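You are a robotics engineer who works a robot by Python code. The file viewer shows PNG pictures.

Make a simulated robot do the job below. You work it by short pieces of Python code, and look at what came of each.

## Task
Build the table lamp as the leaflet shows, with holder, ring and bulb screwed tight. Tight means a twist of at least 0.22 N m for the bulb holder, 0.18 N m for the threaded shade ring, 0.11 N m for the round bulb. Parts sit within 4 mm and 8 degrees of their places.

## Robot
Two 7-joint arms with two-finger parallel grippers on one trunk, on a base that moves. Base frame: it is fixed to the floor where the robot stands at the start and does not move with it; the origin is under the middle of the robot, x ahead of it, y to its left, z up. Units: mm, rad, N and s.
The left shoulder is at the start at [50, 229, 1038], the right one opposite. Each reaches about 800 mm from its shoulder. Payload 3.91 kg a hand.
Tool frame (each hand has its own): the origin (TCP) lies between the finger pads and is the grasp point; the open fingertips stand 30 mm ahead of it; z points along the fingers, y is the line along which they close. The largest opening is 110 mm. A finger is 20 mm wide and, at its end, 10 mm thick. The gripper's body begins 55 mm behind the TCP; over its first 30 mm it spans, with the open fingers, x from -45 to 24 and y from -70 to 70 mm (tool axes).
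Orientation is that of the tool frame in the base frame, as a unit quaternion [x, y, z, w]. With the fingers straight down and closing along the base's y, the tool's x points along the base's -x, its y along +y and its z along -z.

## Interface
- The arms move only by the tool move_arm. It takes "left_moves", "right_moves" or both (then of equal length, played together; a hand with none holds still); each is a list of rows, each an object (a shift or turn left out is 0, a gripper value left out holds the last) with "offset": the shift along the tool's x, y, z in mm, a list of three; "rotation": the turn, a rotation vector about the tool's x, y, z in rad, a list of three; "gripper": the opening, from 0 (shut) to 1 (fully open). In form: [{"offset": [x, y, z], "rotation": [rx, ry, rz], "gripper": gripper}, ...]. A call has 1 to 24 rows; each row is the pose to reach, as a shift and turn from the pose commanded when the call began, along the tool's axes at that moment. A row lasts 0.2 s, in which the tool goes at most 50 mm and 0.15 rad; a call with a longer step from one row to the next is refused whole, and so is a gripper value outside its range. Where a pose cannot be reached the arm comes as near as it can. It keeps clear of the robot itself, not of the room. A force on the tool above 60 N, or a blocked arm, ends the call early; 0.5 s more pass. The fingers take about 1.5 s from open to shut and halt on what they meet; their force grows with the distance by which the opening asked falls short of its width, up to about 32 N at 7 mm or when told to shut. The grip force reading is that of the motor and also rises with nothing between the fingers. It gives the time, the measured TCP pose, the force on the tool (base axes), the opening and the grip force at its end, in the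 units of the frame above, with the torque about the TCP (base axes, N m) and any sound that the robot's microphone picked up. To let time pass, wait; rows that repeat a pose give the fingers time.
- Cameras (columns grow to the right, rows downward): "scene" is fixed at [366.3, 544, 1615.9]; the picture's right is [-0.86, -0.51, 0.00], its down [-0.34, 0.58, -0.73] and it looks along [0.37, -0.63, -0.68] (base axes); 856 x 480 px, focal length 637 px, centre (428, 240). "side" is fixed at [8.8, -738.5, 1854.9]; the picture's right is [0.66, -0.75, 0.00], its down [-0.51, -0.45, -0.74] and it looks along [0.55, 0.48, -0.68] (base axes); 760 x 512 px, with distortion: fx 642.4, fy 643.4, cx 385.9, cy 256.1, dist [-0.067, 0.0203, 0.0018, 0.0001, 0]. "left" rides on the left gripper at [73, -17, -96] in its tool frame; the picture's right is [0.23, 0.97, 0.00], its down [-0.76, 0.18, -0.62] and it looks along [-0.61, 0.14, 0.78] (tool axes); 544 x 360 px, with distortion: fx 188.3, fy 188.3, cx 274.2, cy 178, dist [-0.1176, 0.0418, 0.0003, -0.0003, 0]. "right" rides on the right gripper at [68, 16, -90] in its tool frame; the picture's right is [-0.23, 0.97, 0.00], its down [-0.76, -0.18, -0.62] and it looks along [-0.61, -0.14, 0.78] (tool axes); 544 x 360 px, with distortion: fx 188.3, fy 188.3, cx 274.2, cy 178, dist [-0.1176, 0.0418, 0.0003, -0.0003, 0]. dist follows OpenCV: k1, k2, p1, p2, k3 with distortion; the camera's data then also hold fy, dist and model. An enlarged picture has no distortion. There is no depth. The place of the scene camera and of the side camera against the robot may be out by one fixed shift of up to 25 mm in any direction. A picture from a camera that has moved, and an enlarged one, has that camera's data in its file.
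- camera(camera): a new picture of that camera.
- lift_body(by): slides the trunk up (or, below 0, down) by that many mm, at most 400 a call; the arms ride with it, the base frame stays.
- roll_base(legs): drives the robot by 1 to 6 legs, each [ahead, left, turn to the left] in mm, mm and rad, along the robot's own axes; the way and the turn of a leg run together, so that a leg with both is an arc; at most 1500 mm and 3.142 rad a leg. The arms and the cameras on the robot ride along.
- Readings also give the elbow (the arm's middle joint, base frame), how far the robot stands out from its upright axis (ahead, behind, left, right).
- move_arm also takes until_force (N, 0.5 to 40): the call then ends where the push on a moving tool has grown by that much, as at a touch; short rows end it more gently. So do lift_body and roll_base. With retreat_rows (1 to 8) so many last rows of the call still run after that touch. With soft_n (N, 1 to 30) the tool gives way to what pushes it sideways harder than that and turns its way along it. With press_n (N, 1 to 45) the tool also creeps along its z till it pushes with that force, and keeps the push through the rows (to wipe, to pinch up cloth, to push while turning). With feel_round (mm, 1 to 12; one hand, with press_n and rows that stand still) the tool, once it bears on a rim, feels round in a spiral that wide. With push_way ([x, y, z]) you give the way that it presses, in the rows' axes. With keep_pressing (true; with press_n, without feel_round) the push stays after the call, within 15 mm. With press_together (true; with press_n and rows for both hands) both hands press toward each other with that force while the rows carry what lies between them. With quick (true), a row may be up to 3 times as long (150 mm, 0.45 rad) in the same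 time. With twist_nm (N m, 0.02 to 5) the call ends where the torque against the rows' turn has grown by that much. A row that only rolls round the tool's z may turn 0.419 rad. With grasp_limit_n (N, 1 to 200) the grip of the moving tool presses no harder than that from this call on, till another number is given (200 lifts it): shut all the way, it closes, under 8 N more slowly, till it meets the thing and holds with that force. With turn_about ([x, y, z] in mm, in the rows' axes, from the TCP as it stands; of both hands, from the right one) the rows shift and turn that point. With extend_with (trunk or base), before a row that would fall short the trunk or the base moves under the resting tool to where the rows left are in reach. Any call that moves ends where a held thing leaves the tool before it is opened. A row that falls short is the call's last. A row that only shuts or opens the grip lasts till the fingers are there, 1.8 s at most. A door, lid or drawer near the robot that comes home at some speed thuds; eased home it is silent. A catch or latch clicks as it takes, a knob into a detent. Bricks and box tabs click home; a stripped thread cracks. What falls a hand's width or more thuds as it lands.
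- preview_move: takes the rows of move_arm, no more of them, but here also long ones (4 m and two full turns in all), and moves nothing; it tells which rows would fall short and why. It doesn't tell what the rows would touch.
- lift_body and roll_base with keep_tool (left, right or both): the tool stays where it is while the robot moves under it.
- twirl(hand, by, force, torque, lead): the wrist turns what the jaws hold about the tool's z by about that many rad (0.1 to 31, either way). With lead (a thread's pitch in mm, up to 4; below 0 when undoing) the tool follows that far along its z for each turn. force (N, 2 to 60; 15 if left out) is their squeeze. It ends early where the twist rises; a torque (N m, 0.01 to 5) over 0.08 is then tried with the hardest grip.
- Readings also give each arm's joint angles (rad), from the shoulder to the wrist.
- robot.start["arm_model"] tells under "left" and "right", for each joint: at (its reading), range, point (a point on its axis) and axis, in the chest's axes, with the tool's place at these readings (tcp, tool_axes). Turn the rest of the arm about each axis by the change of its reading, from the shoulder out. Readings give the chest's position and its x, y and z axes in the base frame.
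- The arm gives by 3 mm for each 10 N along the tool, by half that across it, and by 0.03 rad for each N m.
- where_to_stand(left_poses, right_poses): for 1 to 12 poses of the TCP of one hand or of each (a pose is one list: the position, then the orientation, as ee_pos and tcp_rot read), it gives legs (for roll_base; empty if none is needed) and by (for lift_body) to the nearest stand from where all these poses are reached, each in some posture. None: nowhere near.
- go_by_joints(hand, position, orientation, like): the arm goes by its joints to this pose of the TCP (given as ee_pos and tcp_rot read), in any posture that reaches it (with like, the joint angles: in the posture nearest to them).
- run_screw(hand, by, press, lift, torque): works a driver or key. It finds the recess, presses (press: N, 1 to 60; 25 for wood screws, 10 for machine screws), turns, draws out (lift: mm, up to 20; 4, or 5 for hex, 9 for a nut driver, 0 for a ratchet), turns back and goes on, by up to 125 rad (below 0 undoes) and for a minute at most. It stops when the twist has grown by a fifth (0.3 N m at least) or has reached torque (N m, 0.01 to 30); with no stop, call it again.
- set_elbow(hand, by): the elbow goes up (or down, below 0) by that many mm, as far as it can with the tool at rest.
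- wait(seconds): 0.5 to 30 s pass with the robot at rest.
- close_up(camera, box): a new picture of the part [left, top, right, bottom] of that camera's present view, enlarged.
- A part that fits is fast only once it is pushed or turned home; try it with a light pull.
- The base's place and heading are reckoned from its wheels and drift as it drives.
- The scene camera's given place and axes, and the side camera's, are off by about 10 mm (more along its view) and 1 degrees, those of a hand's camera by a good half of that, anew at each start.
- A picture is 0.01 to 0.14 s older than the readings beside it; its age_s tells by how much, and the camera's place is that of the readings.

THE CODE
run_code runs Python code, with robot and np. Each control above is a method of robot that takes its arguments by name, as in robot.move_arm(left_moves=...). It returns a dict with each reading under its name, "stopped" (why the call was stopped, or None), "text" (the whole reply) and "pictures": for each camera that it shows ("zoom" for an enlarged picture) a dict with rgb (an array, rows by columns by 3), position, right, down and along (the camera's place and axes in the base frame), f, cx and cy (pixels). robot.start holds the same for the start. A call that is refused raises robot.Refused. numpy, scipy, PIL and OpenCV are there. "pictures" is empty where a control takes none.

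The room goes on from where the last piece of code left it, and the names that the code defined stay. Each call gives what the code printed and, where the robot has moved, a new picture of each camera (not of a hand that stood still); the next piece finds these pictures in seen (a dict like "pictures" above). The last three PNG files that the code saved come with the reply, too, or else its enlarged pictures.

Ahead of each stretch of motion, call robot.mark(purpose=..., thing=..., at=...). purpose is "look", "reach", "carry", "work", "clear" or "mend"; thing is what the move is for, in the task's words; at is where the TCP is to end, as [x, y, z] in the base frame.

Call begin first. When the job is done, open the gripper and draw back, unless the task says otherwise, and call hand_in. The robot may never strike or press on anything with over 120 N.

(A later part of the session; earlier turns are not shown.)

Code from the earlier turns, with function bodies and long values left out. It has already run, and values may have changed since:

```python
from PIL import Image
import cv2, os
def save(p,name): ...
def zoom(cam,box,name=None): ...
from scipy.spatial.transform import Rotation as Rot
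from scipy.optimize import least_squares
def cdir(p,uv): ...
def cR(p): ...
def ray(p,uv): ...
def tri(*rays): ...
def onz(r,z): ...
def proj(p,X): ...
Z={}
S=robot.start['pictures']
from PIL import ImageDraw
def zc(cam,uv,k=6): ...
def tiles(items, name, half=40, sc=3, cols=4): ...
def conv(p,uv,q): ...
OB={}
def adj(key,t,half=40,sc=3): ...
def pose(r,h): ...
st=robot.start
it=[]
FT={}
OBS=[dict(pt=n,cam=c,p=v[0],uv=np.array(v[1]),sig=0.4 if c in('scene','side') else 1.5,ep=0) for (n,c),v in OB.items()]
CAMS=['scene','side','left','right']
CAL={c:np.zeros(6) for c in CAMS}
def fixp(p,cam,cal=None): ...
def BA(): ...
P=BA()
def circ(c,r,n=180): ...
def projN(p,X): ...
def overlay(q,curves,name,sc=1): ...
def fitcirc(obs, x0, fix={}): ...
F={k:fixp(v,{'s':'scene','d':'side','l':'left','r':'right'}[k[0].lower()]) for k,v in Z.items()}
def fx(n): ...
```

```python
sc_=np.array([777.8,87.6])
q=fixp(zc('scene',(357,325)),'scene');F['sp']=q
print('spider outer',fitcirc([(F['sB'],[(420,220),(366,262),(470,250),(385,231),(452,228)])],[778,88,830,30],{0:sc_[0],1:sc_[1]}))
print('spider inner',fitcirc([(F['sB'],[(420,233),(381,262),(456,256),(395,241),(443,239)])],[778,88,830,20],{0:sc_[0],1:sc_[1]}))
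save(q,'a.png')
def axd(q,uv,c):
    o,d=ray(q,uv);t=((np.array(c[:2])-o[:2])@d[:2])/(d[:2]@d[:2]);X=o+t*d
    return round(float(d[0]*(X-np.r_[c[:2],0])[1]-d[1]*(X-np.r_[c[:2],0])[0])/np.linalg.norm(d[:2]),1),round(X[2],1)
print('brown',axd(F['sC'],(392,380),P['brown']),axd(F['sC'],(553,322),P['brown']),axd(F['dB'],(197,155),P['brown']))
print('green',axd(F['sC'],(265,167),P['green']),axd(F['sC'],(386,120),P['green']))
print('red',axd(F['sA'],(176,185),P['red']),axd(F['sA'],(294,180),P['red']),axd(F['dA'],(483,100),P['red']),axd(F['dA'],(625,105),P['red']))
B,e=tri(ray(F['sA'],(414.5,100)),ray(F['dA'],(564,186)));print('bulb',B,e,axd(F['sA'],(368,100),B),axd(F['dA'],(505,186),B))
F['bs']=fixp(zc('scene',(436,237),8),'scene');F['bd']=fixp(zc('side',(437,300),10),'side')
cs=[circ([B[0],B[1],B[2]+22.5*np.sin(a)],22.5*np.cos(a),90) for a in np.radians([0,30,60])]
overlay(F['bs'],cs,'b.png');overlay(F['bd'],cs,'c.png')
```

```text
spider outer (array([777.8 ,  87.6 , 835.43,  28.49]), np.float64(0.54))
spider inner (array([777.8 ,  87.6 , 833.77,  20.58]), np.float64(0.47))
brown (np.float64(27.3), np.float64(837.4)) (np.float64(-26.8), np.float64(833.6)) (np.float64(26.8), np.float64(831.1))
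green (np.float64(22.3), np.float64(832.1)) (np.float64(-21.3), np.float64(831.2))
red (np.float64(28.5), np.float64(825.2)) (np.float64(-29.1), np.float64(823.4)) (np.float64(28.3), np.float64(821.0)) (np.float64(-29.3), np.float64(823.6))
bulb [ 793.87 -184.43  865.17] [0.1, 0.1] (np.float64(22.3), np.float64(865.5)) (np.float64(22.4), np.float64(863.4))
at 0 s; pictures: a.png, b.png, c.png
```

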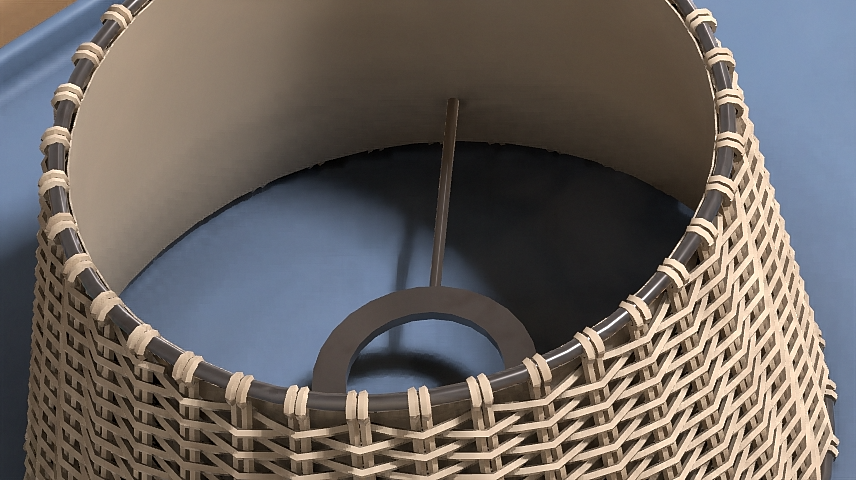

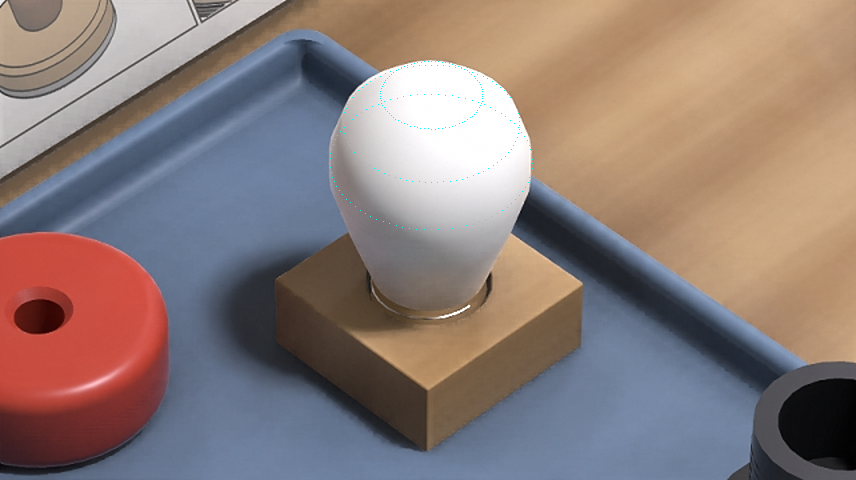

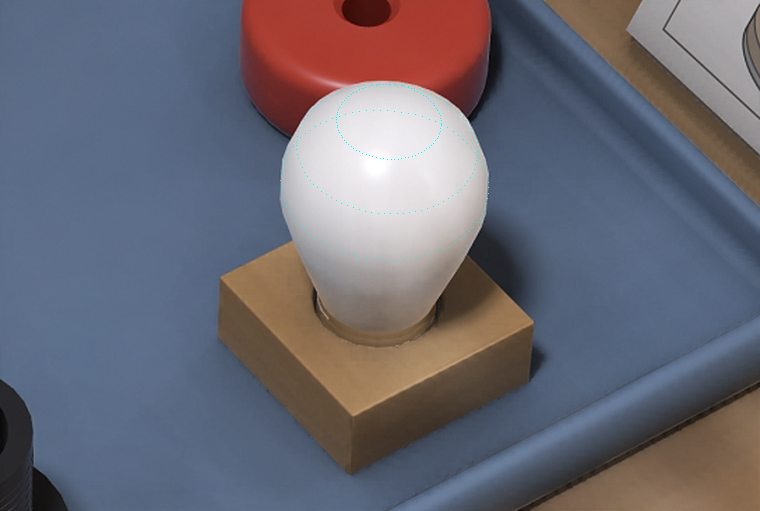

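```python
P['bulb']=B;P['shade']=np.r_[sc_,929.4]
def Rd(yaw):  # fingers down; yaw 0: closes along base y, camera toward -x
    return Rot.from_euler('z',yaw).as_matrix()@np.diag([-1.,1,-1])
def q_(R): return [float(v) for v in Rot.from_matrix(R).as_quat()]
def pl(X,R): return [float(v) for v in X]+q_(R)
ty=np.arctan2(-(P['L4']-P['L3'])[0],(P['L4']-P['L3'])[1]);print('table yaw',ty)
U=np.array([np.cos(ty),np.sin(ty),0]);V=np.array([-np.sin(ty),np.cos(ty),0])
for n in P: print(n,round(P[n]@U),round(P[n]@V),round(P[n][2]))
for k,uv in [('S',(430,430)),('S',(600,283)),('D',(246,237)),('D',(470,505)),('D',(417,166)),('D',(697,394))]:
    X=onz(ray(F[k],uv),802);print('edge',X@U,X@V)
Lp=[pl(P['brown'],Rd(ty)),pl(P['green'],Rd(ty)),pl(P['rodtop']+[0,0,70],Rd(ty-.7)),pl(P['rodbase']+[0,0,45],Rd(ty-.7))]
Rp=[pl(P['holder'],Rd(ty)),pl(P['ring']+[0,0,20],Rd(ty)),pl(P['bulb']+[0,0,15],Rd(ty)),pl(P['rodtop']+[0,0,200],Rd(ty))]
print(robot.where_to_stand(left_poses=Lp,right_poses=Rp)['text'])
print(robot.where_to_stand(left_poses=Lp+[pl(P['red']+[0,0,10],Rd(ty))],right_poses=Rp)['text'])
print(robot.where_to_stand(left_poses=Lp,right_poses=Rp+[pl(P['red']+[0,0,10],Rd(ty))])['text'])
F['rW']=fixp(zoom('right',[180,0,460,185],'a.png'),'right')
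zoom('side',[0,200,450,512],'b.png');zoom('scene',[330,280,630,480],'c.png');
```

```text
table yaw -0.26447012780530593
L1 1077 81 1065
L2 1077 -337 1066
L3 928 -338 806
L4 928 81 806
blk1 790 54 828
blk2 790 5 828
brown 727 461 856
green 836 451 854
holder 696 25 864
red 866 102 832
ring 697 104 825
rodbase 742 -187 834
rodtop 742 -187 965
bulb 814 29 865
shade 728 288 929
edge 562.9683896836209 291.61189456640875
edge 558.8718877979464 -121.49420736247549
edge 570.1255435783462 504.9015042232076
edge 593.0604724250853 -362.4179439283125
edge 1109.906407079188 511.3413421318654
edge 1115.5866740752667 -441.7126448948559
legs: [[300.0, -150.0, 0.0], [0.0, 0.0, -0.262]]
by: 0.0
legs: [[300.0, -150.0, 0.0], [0.0, 0.0, -0.262]]
by: 0.0
legs: None
by: None
at 0 s; pictures: scene, side, a.png, b.png, c.png
```

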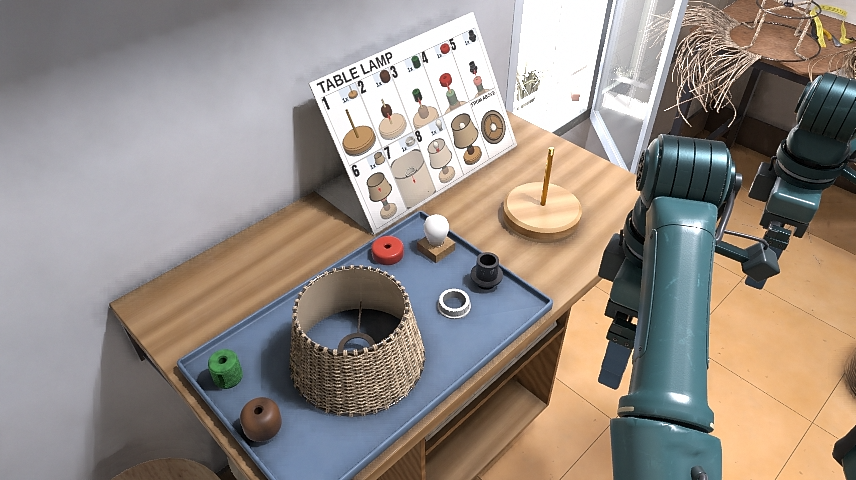

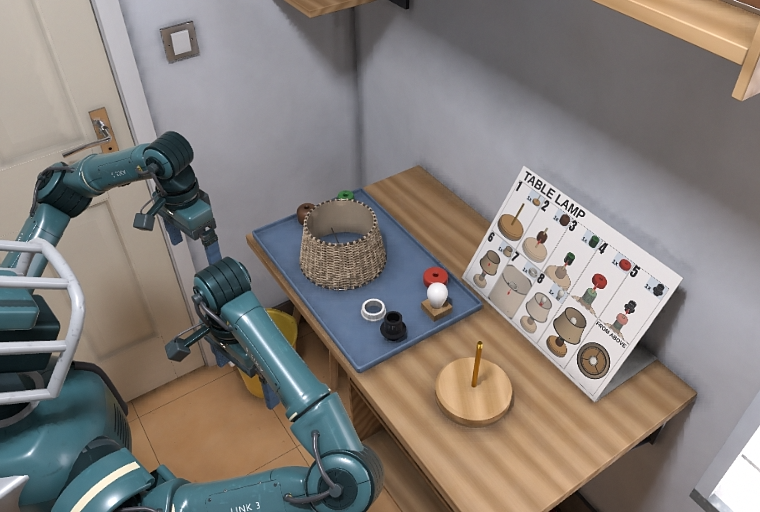

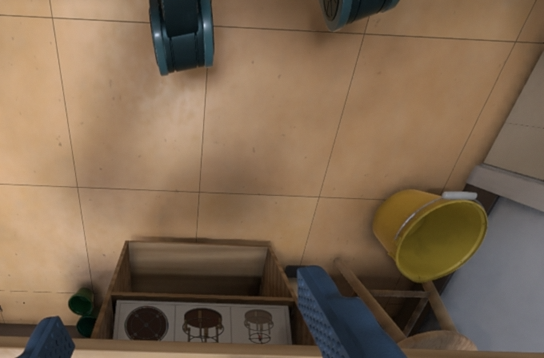

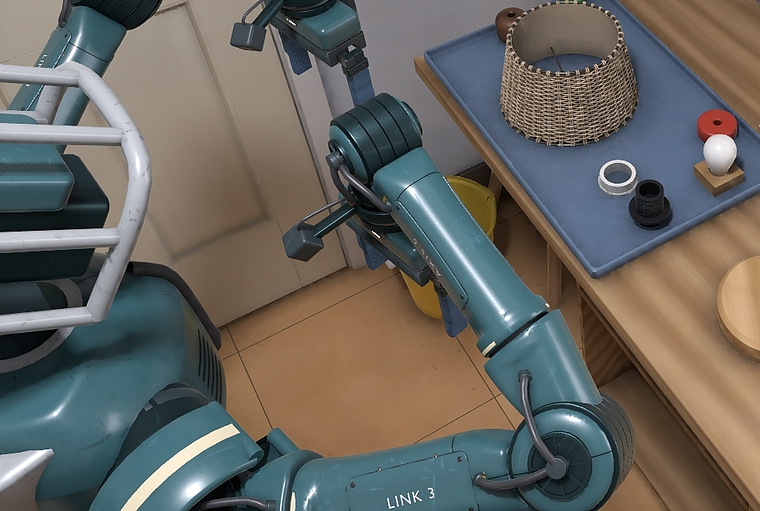

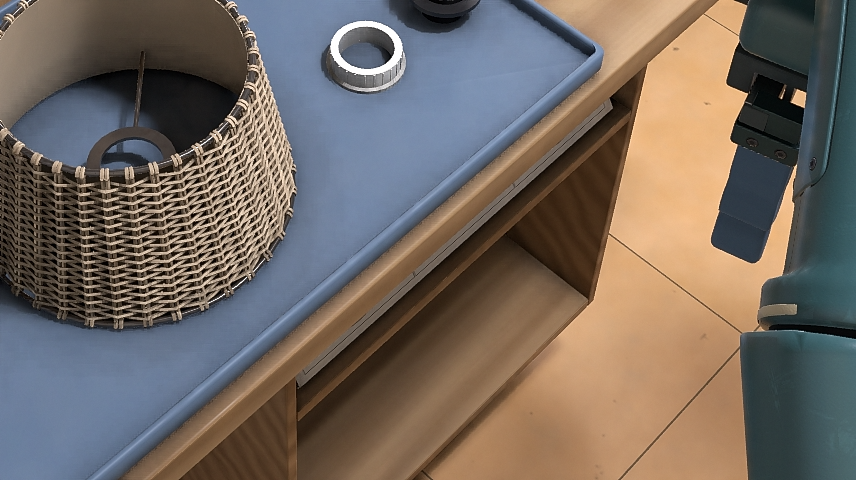

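```python
for uv in [(124,240),(271,241)]:
    X=onz(ray(F['rW'],uv),0);print('cab',X,X@U,X@V)
X=onz(ray(F['S'],(548,405)),0);print('cab scene',X,X@U,X@V)
for uv in [(160,74),(212,66),(332,30),(398,2)]:
  for z in (80,150):
    X=onz(ray(F['rW'],uv),z);print('wheel',X,np.linalg.norm(X[:2]))
for uv in [(375,225),(400,192)]:
    X=onz(ray(F['rW'],uv),0);print('bucket',X,X@U,X@V)
AM=robot.start['arm_model']
def fk(h,q,full=False):
    m=AM[h];R=np.eye(3);t=np.zeros(3);pts=[];axs=[]
    for i in range(7):
        a=np.array(m['axis'][i]);p=np.array(m['point'][i]);pts.append(R@p+t);axs.append(R@a)
        Ri=cv2.Rodrigues(a/np.linalg.norm(a)*(q[i]-m['at'][i]))[0]
        t=R@(p-Ri@p)+t;R=R@Ri
    T=R@np.array(m['tcp'])+t;RT=R@np.array(m['tool_axes']).T
    return (T,RT,np.array(pts),np.array(axs)) if full else (T,RT)
def ik(h,T,RT,q0,n=60):
    rg=np.array(AM[h]['range']);q=np.clip(np.array(q0,float),rg[:,0],rg[:,1])
    for _ in range(n):
        t,R,pts,axs=fk(h,q,True)
        e=np.r_[(T-t)/300,cv2.Rodrigues(RT@R.T)[0].ravel()]
        if np.linalg.norm(e)<5e-4:break
        J=np.r_[np.cross(axs,t-pts).T/300,axs.T]
        for _2 in range(3):
            dq=J.T@np.linalg.solve(J@J.T+1e-3*np.eye(6),e)
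            bad=((q<=rg[:,0]+1e-6)&(dq<0))|((q>=rg[:,1]-1e-6)&(dq>0))
            if not bad.any():break
            J[:,bad]=0
        q=np.clip(q+dq*min(1,.3/max(np.abs(dq).max(),1e-9)),rg[:,0],rg[:,1])
    return q,np.linalg.norm(e)*300
m=AM['left'];print(max(np.linalg.norm(np.subtract(*fk('left',[2,.4,-1.3,a,0,0,0],True)[2][[5,1]])) for a in np.linspace(.035,.6,30)))
for a in [.035,.3,.6,1,1.5,2,2.5]: print(a,np.linalg.norm(np.subtract(*fk('left',[2,.4,-1.3,a,0,0,0],True)[2][[5,1]])))
```

```text
cab [ 631.78 -450.54    0.  ] 727.5873222305576 -269.7245367908818
cab [751.48  62.57   0.  ] 708.9994036743143 256.8319720867687
cab scene [ 602.92 -513.28    0.  ] 716.127202740145 -337.8316273209184
wheel [ 215.46 -202.46   80.  ] 295.65105284414017
wheel [ 216.62 -199.5   150.  ] 294.49138699619397
wheel [228.67 -71.43  80.  ] 239.56365069086382
wheel [228.98 -76.9  150.  ] 241.54806003175472
wheel [225.66 218.98  80.  ] 314.4421723901007
wheel [226.17 194.84 150.  ] 298.52017479531514
wheel [209.86 365.    80.  ] 421.0245183202946
wheel [211.38 331.47 150.  ] 393.13502818336747
bucket [773.72 421.07   0.  ] 636.7526307320662 608.675074141148
bucket [677.8  487.28   0.  ] 526.858130908253 647.5111524529937
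611.3424674645036
0.035 610.6451615761633
0.3 609.1507807576928
0.6 594.5842138733074
1 554.4969335577543
1.5 473.5864738795742
2 363.2537820492334
2.5 230.39128548808486
at 0 s; pictures: none, as the robot has not moved
```

```python
def T2B(u,v,z=0): return u*U+v*V+np.array([0,0,z])
def B2T(X): return np.array([X@U,X@V,X[2]])
for k,uv in [('D',(600,0)),('D',(745,65)),('D',(312,17))]:
    o,d=ray(F[k],uv);print([B2T(o+d*(uu-o@U)/(d@U)) for uu in (800,900,1000)])
goal=T2B(242,-3);hd=ty-np.radians(30)
x0,y0,h0=st['robot x, y, heading'];th=hd-h0
dl=Rot.from_euler('z',-h0).apply(goal-[x0,y0,0])[:2]
A=np.array([[np.sin(th),-(1-np.cos(th))],[1-np.cos(th),np.sin(th)]])/th
al=np.linalg.solve(A,dl);print(goal,hd,al)
robot.mark(purpose='reach',thing='brown bead',at=[float(v) for v in P['brown']])
r=robot.roll_base(legs=[[float(al[0]),float(al[1]),float(th)]]);print(r['stopped'],r['robot x, y, heading'])
if not r['stopped']:
    r=robot.lift_body(by=200,keep_tool='both');print(r['text'])
last=r
```

```text
[array([ 800.  , -242.55, 1592.59]), array([ 900.  , -165.15, 1546.53]), array([1000.  ,  -87.75, 1500.46])]
[array([ 800.  , -430.22, 1590.55]), array([ 900.  , -383.68, 1544.15]), array([1000.  , -337.14, 1497.75])]
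[array([ 800.  ,  485.08, 1324.69]), array([ 900.  ,  682.11, 1234.58]), array([1000.  ,  879.15, 1144.46])]
[232.8  -66.15   0.  ] -0.7880689034036048 [243.57  30.63]
None [227.3, -60.1, -0.769]
time_s: 6.1
left_ee_pos: [578.6, -284.5, 1114.5]
left_tcp_rot: [0.374, 0.927, 0.0, 0.0]
left_force: [-0.3, 0.2, 0.4]
left_wrist_torque: [0.04, -0.02, -0.04]
left_finger_gap: 110.0
left_finger_force: 0.1
left_joint angles: [1.679, 0.534, -1.482, 1.878, -1.438, 1.679, -1.785]
left_elbow: [720.1, -20.6, 1269.5]
right_ee_pos: [323.1, -400.0, 1075.3]
right_tcp_rot: [0.375, 0.927, 0.0, 0.0]
right_force: [-0.3, -0.4, -0.4]
right_wrist_torque: [0.02, 0.01, 0.0]
right_finger_gap: 110.0
right_finger_force: 0.0
right_joint angles: [1.506, 0.951, -1.395, 2.391, -1.506, 1.682, -1.702]
right_elbow: [79.6, -571.0, 1226.7]
trunk travel left (down, up): [-458.0, 45.0]
robot x, y, heading: [227.6, -60.3, -0.769]
stands out: [453.0, 295.0, 428.0, 532.0]
chest position: [228.6, -61.0, 1237.5]
chest axes: [[0.7194, -0.6946, -0.0001], [0.6946, 0.7194, 0.0], [0.0, 0.0, 1.0]]
at 6 s; pictures: scene, right, left, side
```

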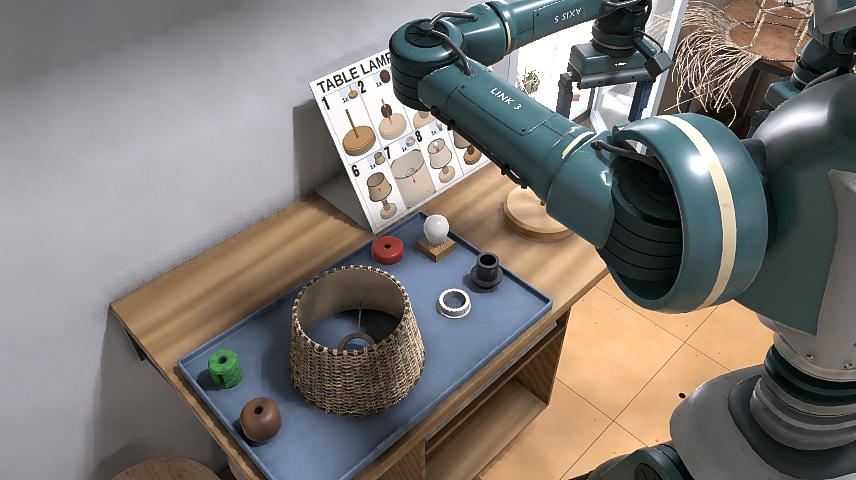

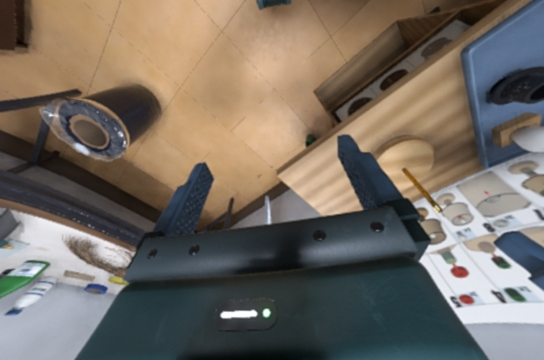

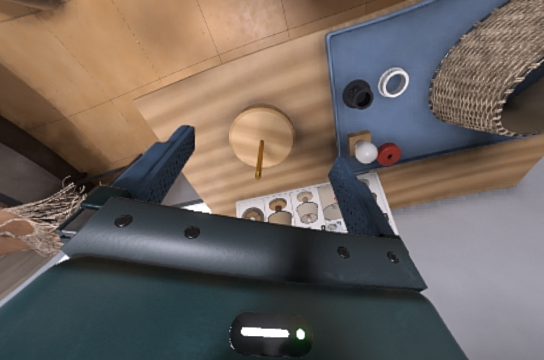

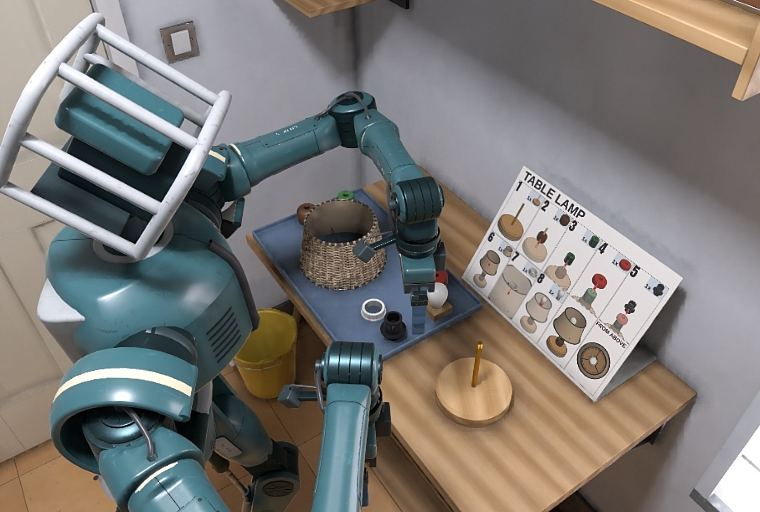

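```python
def look(cam,X,k=6):
    full=robot.camera(camera=cam)['pictures'][cam]
    p=zc(cam,proj(fixp(full,cam),X),k);return p,proj(fixp(p,cam),X)
NEW={n:look('left',P[n]) for n in ['rodtop','rodbase','holder','ring','red','blk1','blk2']}
t,R=pose(last,'left')
NEW['fs']=look('side',t+R@[0,-64,30])
NEW['rr']=look('right',P['rodtop'])
tiles([(n,*v) for n,v in NEW.items()],'a.png',half=80,sc=2,cols=3)
FL={s:look('left',t+R@[0,s*58,25],5) for s in(-1,1)}
def fing(s,g=110):
    pts=[]
    for y in (g/2,g/2+10):
        pts+=[[x,s*y,30] for x in np.linspace(-10,10,30)]+[[x,s*y,z] for x in(-10,10) for z in np.linspace(0,30,40)]
    return np.array(pts)
for s,n in((-1,'b.png'),(1,'c.png')): overlay(fixp(FL[s][0],'left'),[t+fing(s)@R.T],n,2)
```

```text
at 6 s; pictures: a.png, b.png, c.png
```

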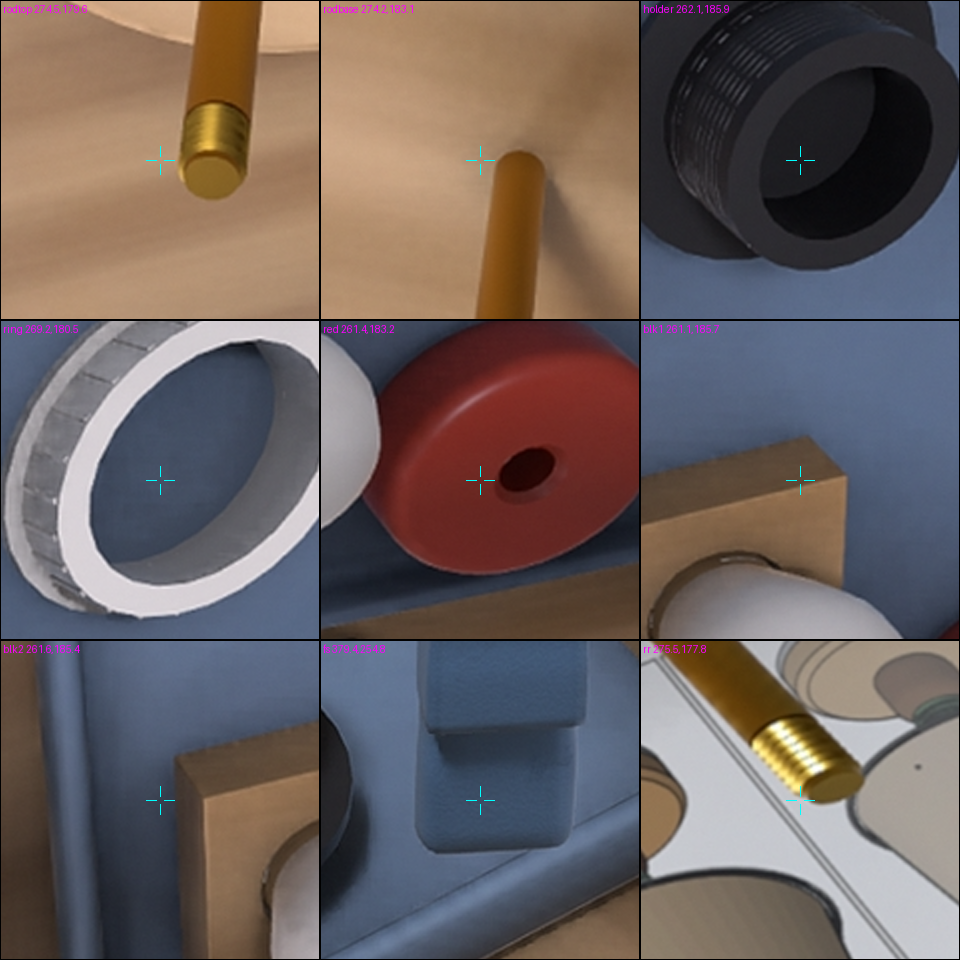

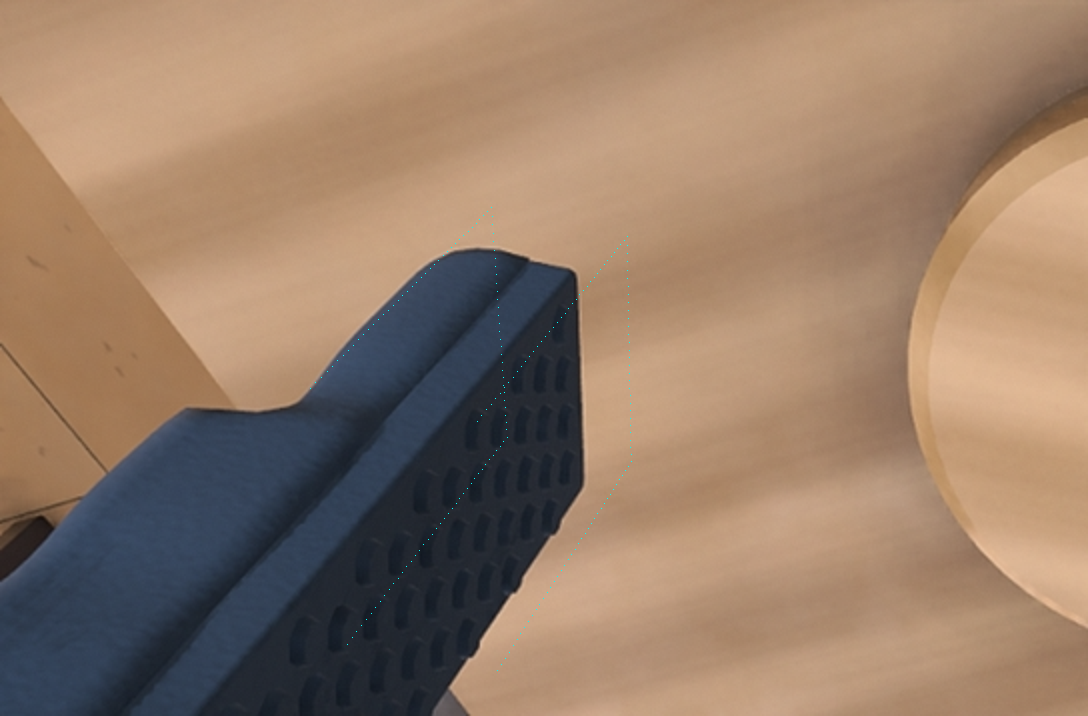

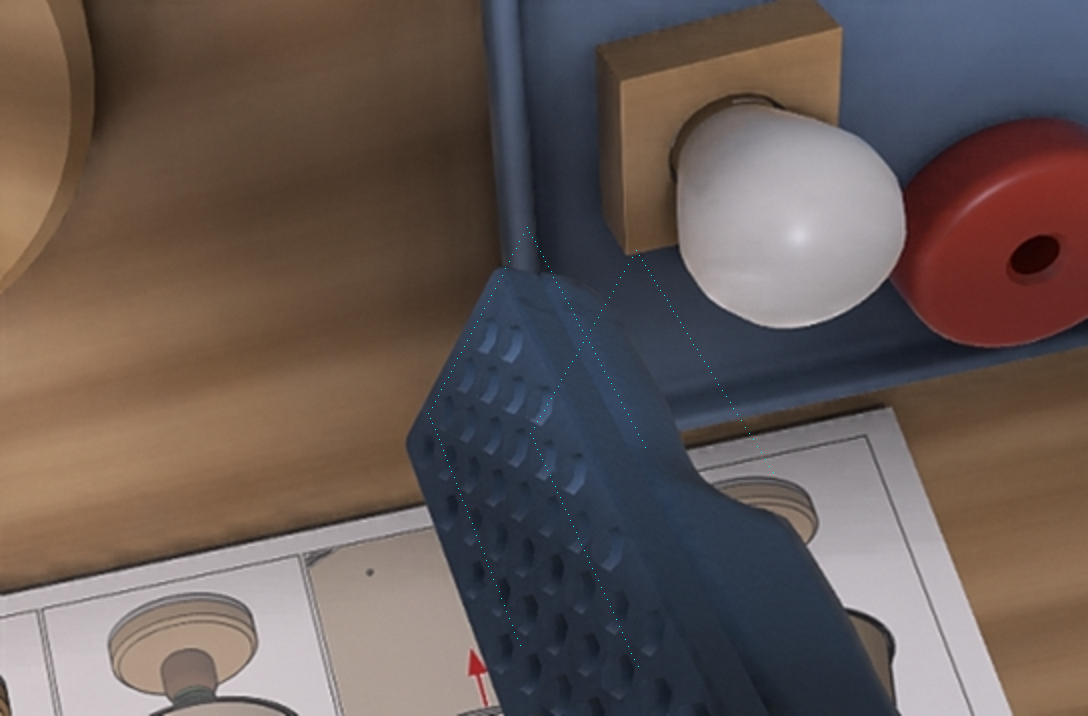

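```python
def addobs(n,cam,pv,tile=None,sig=0.4,half=80,sc=2):
    uv=np.array(pv[1],float)+(0 if tile is None else (np.array(tile)-half*sc)/sc)
    OBS.append(dict(pt=n,cam=cam,p=pv[0],uv=uv,sig=sig,ep=1))
for n,tl in dict(rodtop=(212,175),rodbase=(200,174),holder=(206,153),ring=(210,143),red=(211,154),blk1=(206,155),blk2=(205,158)).items(): addobs(n,'left',NEW[n],tl,0.6)
addobs('rodtop','right',NEW['rr'],(195,146),1.0)
OBS.append(dict(pt=None,X=t+R@[0,-63,29],cam='side',p=NEW['fs'][0],uv=NEW['fs'][1]+(np.array([173,210])-160)/2,sig=1.2,ep=1))
for s,x,uv in [(-1,1,(574,270)),(-1,-1,(584,487)),(1,1,(500,268)),(1,-1,(407,442))]:
    OBS.append(dict(pt=None,pad=(t,R,x,s,110.),cam='left',p=FL[s][0],uv=(np.array(uv)+.5)/2-.5,sig=0.2,ep=1))
EXTRA=[]
def BA(verb=True):
    global EP,PAD
    names=sorted({o['pt'] for o in OBS if o['pt']})
    for o in OBS:
        if 'd' not in o: d=cdir(o['p'],o['uv']);o['d']=d/np.linalg.norm(d)
        if 'R' not in o: o['R']=cR(o['p'])
    X0=[P[n] for n in names]
    def un(x): return {c:x[6*i:6*i+6] for i,c in enumerate(CAMS)},x[24:27],x[27:30],x[30:33],dict(zip(names,x[33:].reshape(-1,3)))
    def res(x):
        cal,sh,ep,pad,Q=un(x);r=[];RC={c:cv2.Rodrigues(cal[c][3:])[0] for c in CAMS}
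        Re=cv2.Rodrigues(np.array([0,0,ep[2]]))[0];te=np.r_[ep[:2],0]
        for o in OBS:
            c=o['cam'];pos=o['p']['position']+o['R']@cal[c][:3];d=o['R']@RC[c]@o['d']
            if o['ep']==0 and c in('left','right'): pos=Re@pos+te;d=Re@d
            if o['pt']: X=Q[o['pt']]
            elif 'pad' in o:
                t_,R_,xs,ys,g=o['pad'];X=t_+R_@[xs*(10+pad[0]),ys*(g/2+pad[1]),30+pad[2]]
            else: X=o['X'] if o['ep'] else Re@o['X']+te
            v=X-pos;r.append((v-(v@d)*d)/o['sig'])
        for c in CAMS[:2]: r+=[(cal[c][:3]-cR(S[c]).T@(sh+Re@S[c]['position']+te-S[c]['position']))/[7,7,12],(cal[c][3:]-cR(S[c]).T@[0,0,ep[2]])/0.013]
        for c in CAMS[2:]: r+=[cal[c][:3]/[4,4,6],cal[c][3:]/0.008]
        r+=[sh/12,ep/[8,8,.015],pad/[1,.7,1.5],(Q['rodtop']-Q['rodbase'])[:2]/0.2,[(Q['L1']-Q['L2'])[2]/.3,(Q['L3']-Q['L4'])[2]/.3,(Q['blk1']-Q['blk2'])[2]/.3]]+[f(Q) for f in EXTRA]
        return np.concatenate(r)
    s=least_squares(res,np.r_[np.zeros(33),np.ravel(X0)],x_scale='jac')
    cal,sh,EP,PAD,Q=un(s.x);CAL.update(cal)
    C=np.sqrt(np.diag(np.linalg.inv(s.jac.T@s.jac)))
    print('res',[(o['pt'],o['cam'],round(float(np.linalg.norm(s.fun[3*i:3*i+3])*o['sig']),1)) for i,o in enumerate(OBS) if np.linalg.norm(s.fun[3*i:3*i+3])>1])
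    print('left',cal['left'][:3],np.degrees(cal['left'][3:]),'ep',EP[:2],round(EP[2],4),'pad',PAD)
    for i,n in enumerate(names):
        if verb and n[0]!='L': print(n,Q[n],C[33+3*i:36+3*i])
    P.update(Q)
OBS.append(dict(pt='bulb',cam='scene',p=Z['sA'],uv=np.array((414.5,100)),sig=.6,ep=0));OBS.append(dict(pt='bulb',cam='side',p=Z['dA'],uv=np.array((564.,186)),sig=.6,ep=0))
BA()
```

```text
res [(None, 'side', 1.9), (None, 'side', 2.0)]
left [ 5.69 -1.92 -2.42] [-0.11 -0.12 -0.11] ep [ 0.66 -1.9 ] 0.0134 pad [-0.46  0.3  -1.2 ]
blk1 [ 778.57 -144.32  828.38] [1.58 1.03 2.27]
blk2 [ 766.24 -191.87  828.45] [1.52 0.91 2.26]
brown [817.27 264.88 856.71] [2.38 2.66 2.63]
bulb [ 796.29 -174.38  865.21] [1.7  1.07 2.22]
green [921.13 228.17 853.99] [2.82 2.6  2.86]
holder [ 680.05 -149.18  864.28] [1.13 0.91 1.88]
red [ 864.09 -117.01  832.33] [2.03 1.21 2.48]
ring [700.28 -72.89 825.44] [1.29 1.17 2.12]
rodbase [ 672.54 -365.97  834.08] [1.11 0.84 2.12]
rodtop [ 672.54 -365.98  964.49] [1.09 0.82 1.52]
at 6 s; pictures: none, as the robot has not moved
```

```python
from scipy.interpolate import PchipInterpolator
def Rt(psi,th=0):
    x=np.array([np.cos(th)*np.cos(psi),np.cos(th)*np.sin(psi),np.sin(th)]);z=np.array([np.sin(th)*np.cos(psi),np.sin(th)*np.sin(psi),-np.cos(th)])
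    return np.c_[x,np.cross(z,x),z]
def psith(R,near):
    psi=np.arctan2(R[0,1],-R[1,1]);psi+=2*np.pi*round((near-psi)/(2*np.pi));return psi,np.arcsin(R[2,0])
def mkrows(poses,h='left'):
    t,R=pose(last,h);rows=[]
    for X,Q,g in poses:
        d=dict(offset=[float(v) for v in R.T@(X-t)],rotation=[float(v) for v in Rot.from_matrix(R.T@Q).as_rotvec()])
        if g is not None: d['gripper']=float(np.clip(g/110,0,1))
        rows.append(d)
    return rows
def plan(wps,psi0,g=None,step=44,ang=0.14,nmin=2,Rf=None):
    # wps: list of (X,psi,th); smooth path from the present pose
    t,R=pose(last,'left');ps,th=psith(R,psi0)
    W=np.array([np.r_[t,ps,th]]+[np.r_[X,a,b] for X,a,b in wps])
    def dist(A): D=np.diff(A,axis=0);return np.maximum(np.linalg.norm(D[:,:3],axis=1)/step,np.linalg.norm(D[:,3:],axis=1)/ang)
    s=np.r_[0,np.cumsum(dist(W)+1e-6)];f=PchipInterpolator(s,W)
    ss=np.linspace(0,s[-1],600);L=np.r_[0,np.cumsum(dist(f(ss)))]
    n=max(nmin,int(np.ceil(L[-1]+0.9)));w=np.ones(n);w[0]=.6;w[-1]=.5
    fr=np.cumsum(w)/w.sum();A=f(np.interp(fr*L[-1],L,ss));Rf=Rf or Rt
    e0=Rot.from_matrix(Rf(ps,th).T@R).as_rotvec()
    g0=last['left_finger_gap']
    return [(a[:3],Rf(a[3],a[4])@Rot.from_rotvec(e0*(1-k)).as_matrix(),g) for a,k in zip(A,fr)]
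def show(r,h='left'):
    t,R=pose(r,h)
    print('t',r['time_s'],'stop',r['stopped'],'| pos',t,'psi,th',np.round(psith(R,0),3).tolist(),'roll',round(R[2,1],4),'| F',r[h+'_force'],'T',r[h+'_wrist_torque'],'| gap',r[h+'_finger_gap'],r[h+'_finger_force'],'| q',r[h+'_joint angles'],'elb',r[h+'_elbow'],'chest z',r['chest position'][2])
    ex=[l for l in r['text'].split('\n') if not any(l.startswith(k+':') for k in robot.start)]
    if ex: print('   ',ex)
def go(poses,h='left',**kw):
    global last
    r=robot.move_arm(**{h+'_moves':mkrows(poses,h)},**kw);last=r;show(r,h);return r
def pv(poses,h='left'): print(len(poses),robot.preview_move(**{h+'_moves':mkrows(poses,h)})['text'])
TH=np.radians(35);psB=ty-0.26;ZT=807.8
def tcp_for(c,R,dz): return np.array(c,float)-dz*R[:,2]
gB=tcp_for([*P['brown'][:2],834],Rt(psB,TH),18)
pp=plan([(T2B(750,150,1075),-2.35,0.12),(T2B(735,420,1010),-1.0,0.48),(gB+[0,0,70],psB,TH)],-3.9,g=82,ang=0.1495)
pv(pp[:24]);print(len(pp))
for X,Q,g in pp: print(B2T(X),B2T(X-190*Q[:,2]))
```

```text
24 left hand would fall short: row 23 (row 23: joint 7 at its end (1 is at the shoulder); short by 19.0 mm and 3.613 rad; another posture of the arm reaches the last pose; with extend_with the robot looks for a place from which the rows are in reach)
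25
[ 642.93 -109.25 1113.24] [ 643.01 -109.29 1303.24]
[ 659.09  -85.34 1110.84] [ 659.73  -85.52 1300.84]
[ 674.36  -61.02 1108.1 ] [ 676.05  -61.24 1298.09]
[ 688.61  -36.33 1105.03] [ 691.78  -36.28 1295.  ]
[ 701.71  -11.33 1101.66] [ 706.68  -10.54 1291.59]
[ 713.54   13.93 1098.01] [ 720.45   16.06 1287.87]
[ 723.99   39.38 1094.11] [ 732.78   43.54 1283.86]
[ 732.91   64.98 1089.98] [ 743.31   71.86 1279.57]
[ 740.19   90.67 1085.64] [ 751.71  100.93 1275.02]
[ 745.7   116.4  1081.13] [ 757.65  130.57 1270.22]
[ 749.3   142.13 1076.46] [ 760.82  160.57 1265.21]
[ 751.2   168.43 1071.74] [ 761.45  191.63 1260.04]
[ 752.32  196.82 1067.12] [ 760.55  225.95 1254.69]
[ 752.73  226.65 1062.43] [ 757.62  262.57 1248.94]
[ 752.42  257.2  1057.47] [ 752.28  300.25 1242.53]
[ 751.4   287.79 1052.03] [ 744.32  337.69 1235.23]
[ 749.66  317.77 1045.93] [ 733.72  373.59 1226.84]
[ 747.19  346.49 1038.96] [ 720.67  406.7  1217.2 ]
[ 743.99  373.35 1030.9 ] [ 705.53  435.85 1206.16]
[ 740.04  397.68 1021.57] [ 688.78  459.93 1193.6 ]
[ 735.31  418.83 1010.72] [ 671.04  477.98 1179.45]
[729.45 436.77 993.37] [ 652.46  490.08 1158.68]
[722.24 452.33 966.46] [ 633.08  497.32 1128.09]
[714.02 465.85 934.82] [ 613.73  500.1  1092.52]
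[709.64 471.96 918.74] [ 604.32  499.97 1074.38]
at 6 s; pictures: scene, side
```

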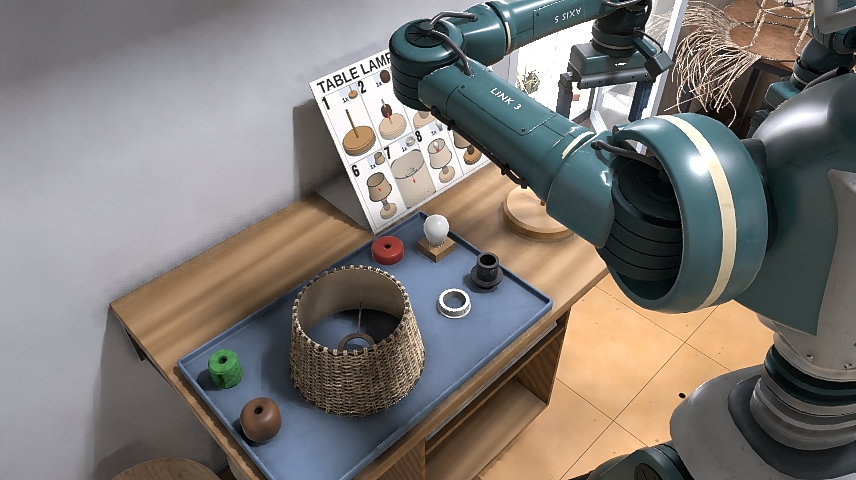

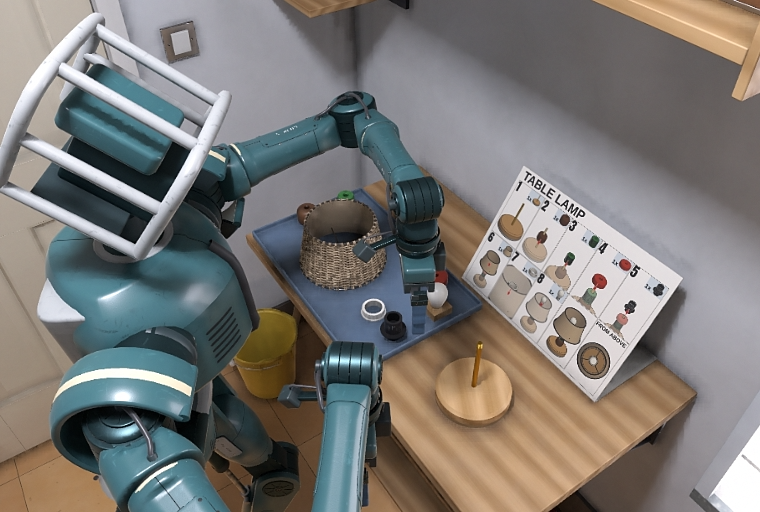

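```python
def mkrows(poses,h='left'):
    t,R=pose(last,h);rows=[];prev=np.zeros(3)
    for X,Q,g in poses:
        v=Rot.from_matrix(R.T@Q).as_rotvec();a=np.linalg.norm(v)
        if a>1e-6:
            v=min([v,v*(1-2*np.pi/a)],key=lambda w:np.linalg.norm(w-prev))
        prev=v
        d=dict(offset=[float(x) for x in R.T@(X-t)],rotation=[float(x) for x in v])
        if g is not None: d['gripper']=float(np.clip(g/110,0,1))
        rows.append(d)
    return rows
def mark(p,th,X): robot.mark(purpose=p,thing=th,at=[float(v) for v in X])
mark('reach','brown bead',gB)
r=go(pp[:16])
NEW={n:look('left',P[n]) for n in ['brown','green','ring','holder']}
SH1=robot.camera(camera='left')['pictures']['left'];save(SH1,'a.png')
SH2=look('left',[777,96,834],4)[0];save(SH2,'b.png')
pp=plan([(T2B(735,420,1010),-1.0,0.48),(gB+[0,0,70],psB,TH)],-1.6,g=82)
pv(pp)
tiles([(n,*v) for n,v in NEW.items()],'c.png',half=80,sc=2,cols=3)
```

```text
t 9.7 stop None | pos [ 801.6   81.8 1050.6] psi,th [-1.687, 0.27] roll 0.0014 | F [0.7, 0.7, 0.0] T [0.01, -0.02, -0.03] | gap 82.1 0.0 | q [1.566, 1.855, -1.576, 1.892, -1.361, 1.393, -0.902] elb [584.9, 338.6, 1236.1] chest z 1237.4
    ["left joints allow a turn about the tool's z of: [2.094, -3.84]"]
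10 every row is in reach
at 10 s; pictures: scene, left, side, a.png, b.png, c.png
```

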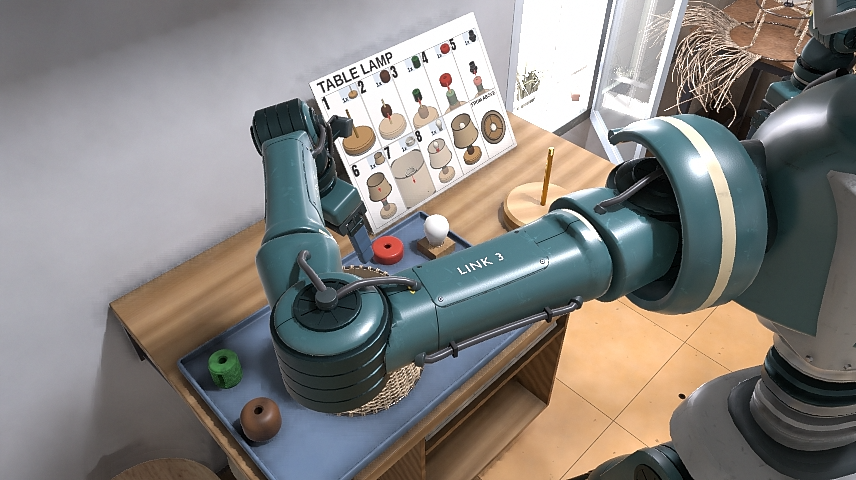

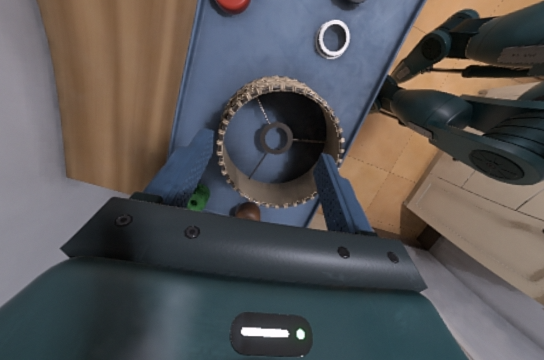

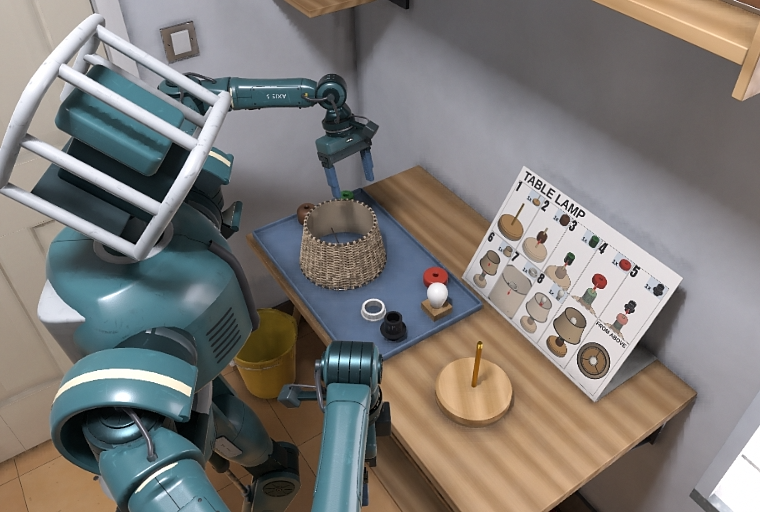

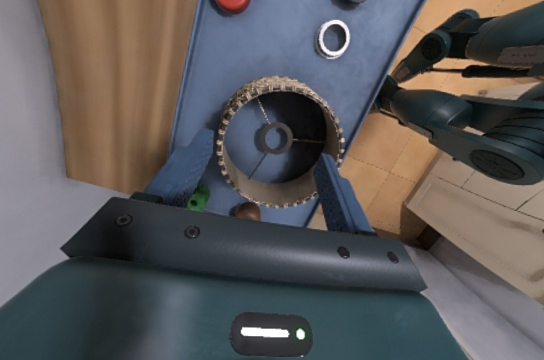

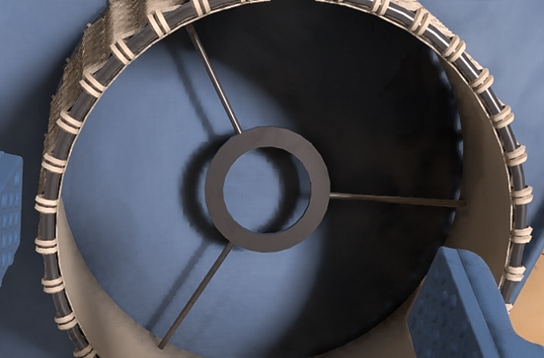

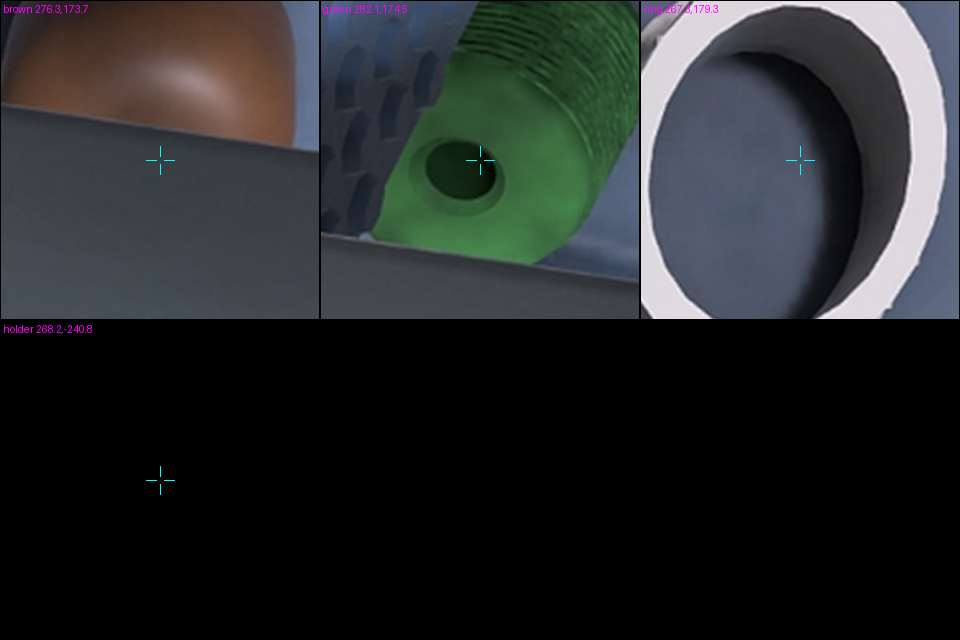

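```python
addobs('green','left',NEW['green'],(137,177),0.6);addobs('ring','left',NEW['ring'],(140,168),0.6);old=NEW
BA(False)
gB=tcp_for([*P['brown'][:2],P['brown'][2]-22.5],Rt(psB,TH),18)
pp=plan([(T2B(735,420,1010),-1.0,0.48),(gB+[0,0,70],psB,TH)],-1.6,g=82)
r=go(pp);print(gB+[0,0,70])
NEW={n:look('left',P[n]) for n in ['brown','green']}
tiles([(n,*v) for n,v in NEW.items()]+[('ring',OBS[-1]['p'],OBS[-1]['uv'])],'c.png',half=160,sc=1,cols=3)
```

```text
res [('rodtop', 'left', 2.2), (None, 'side', 1.5), ('rodbase', 'left', 0.6), (None, 'side', 2.1), ('green', 'left', 0.7)]
left [ 5.25 -2.06 -2.39] [-0.2   0.02 -0.08] ep [-0.26 -0.73] 0.0132 pad [-0.47  0.22 -1.41]
t 12.3 stop None | pos [812.4 273.7 917.6] psi,th [-0.53, 0.612] roll -0.002 | F [-0.1, 0.4, -0.4] T [-0.01, -0.04, -0.02] | gap 82.1 0.0 | q [1.724, 2.32, -2.129, 1.728, -1.457, 0.579, -0.49] elb [448.9, 374.9, 1198.0] chest z 1241.2
    ["left joints allow a turn about the tool's z of: [2.443, -5.585]"]
[811.04 274.03 917.39]
at 12 s; pictures: scene, left, side, c.png
```

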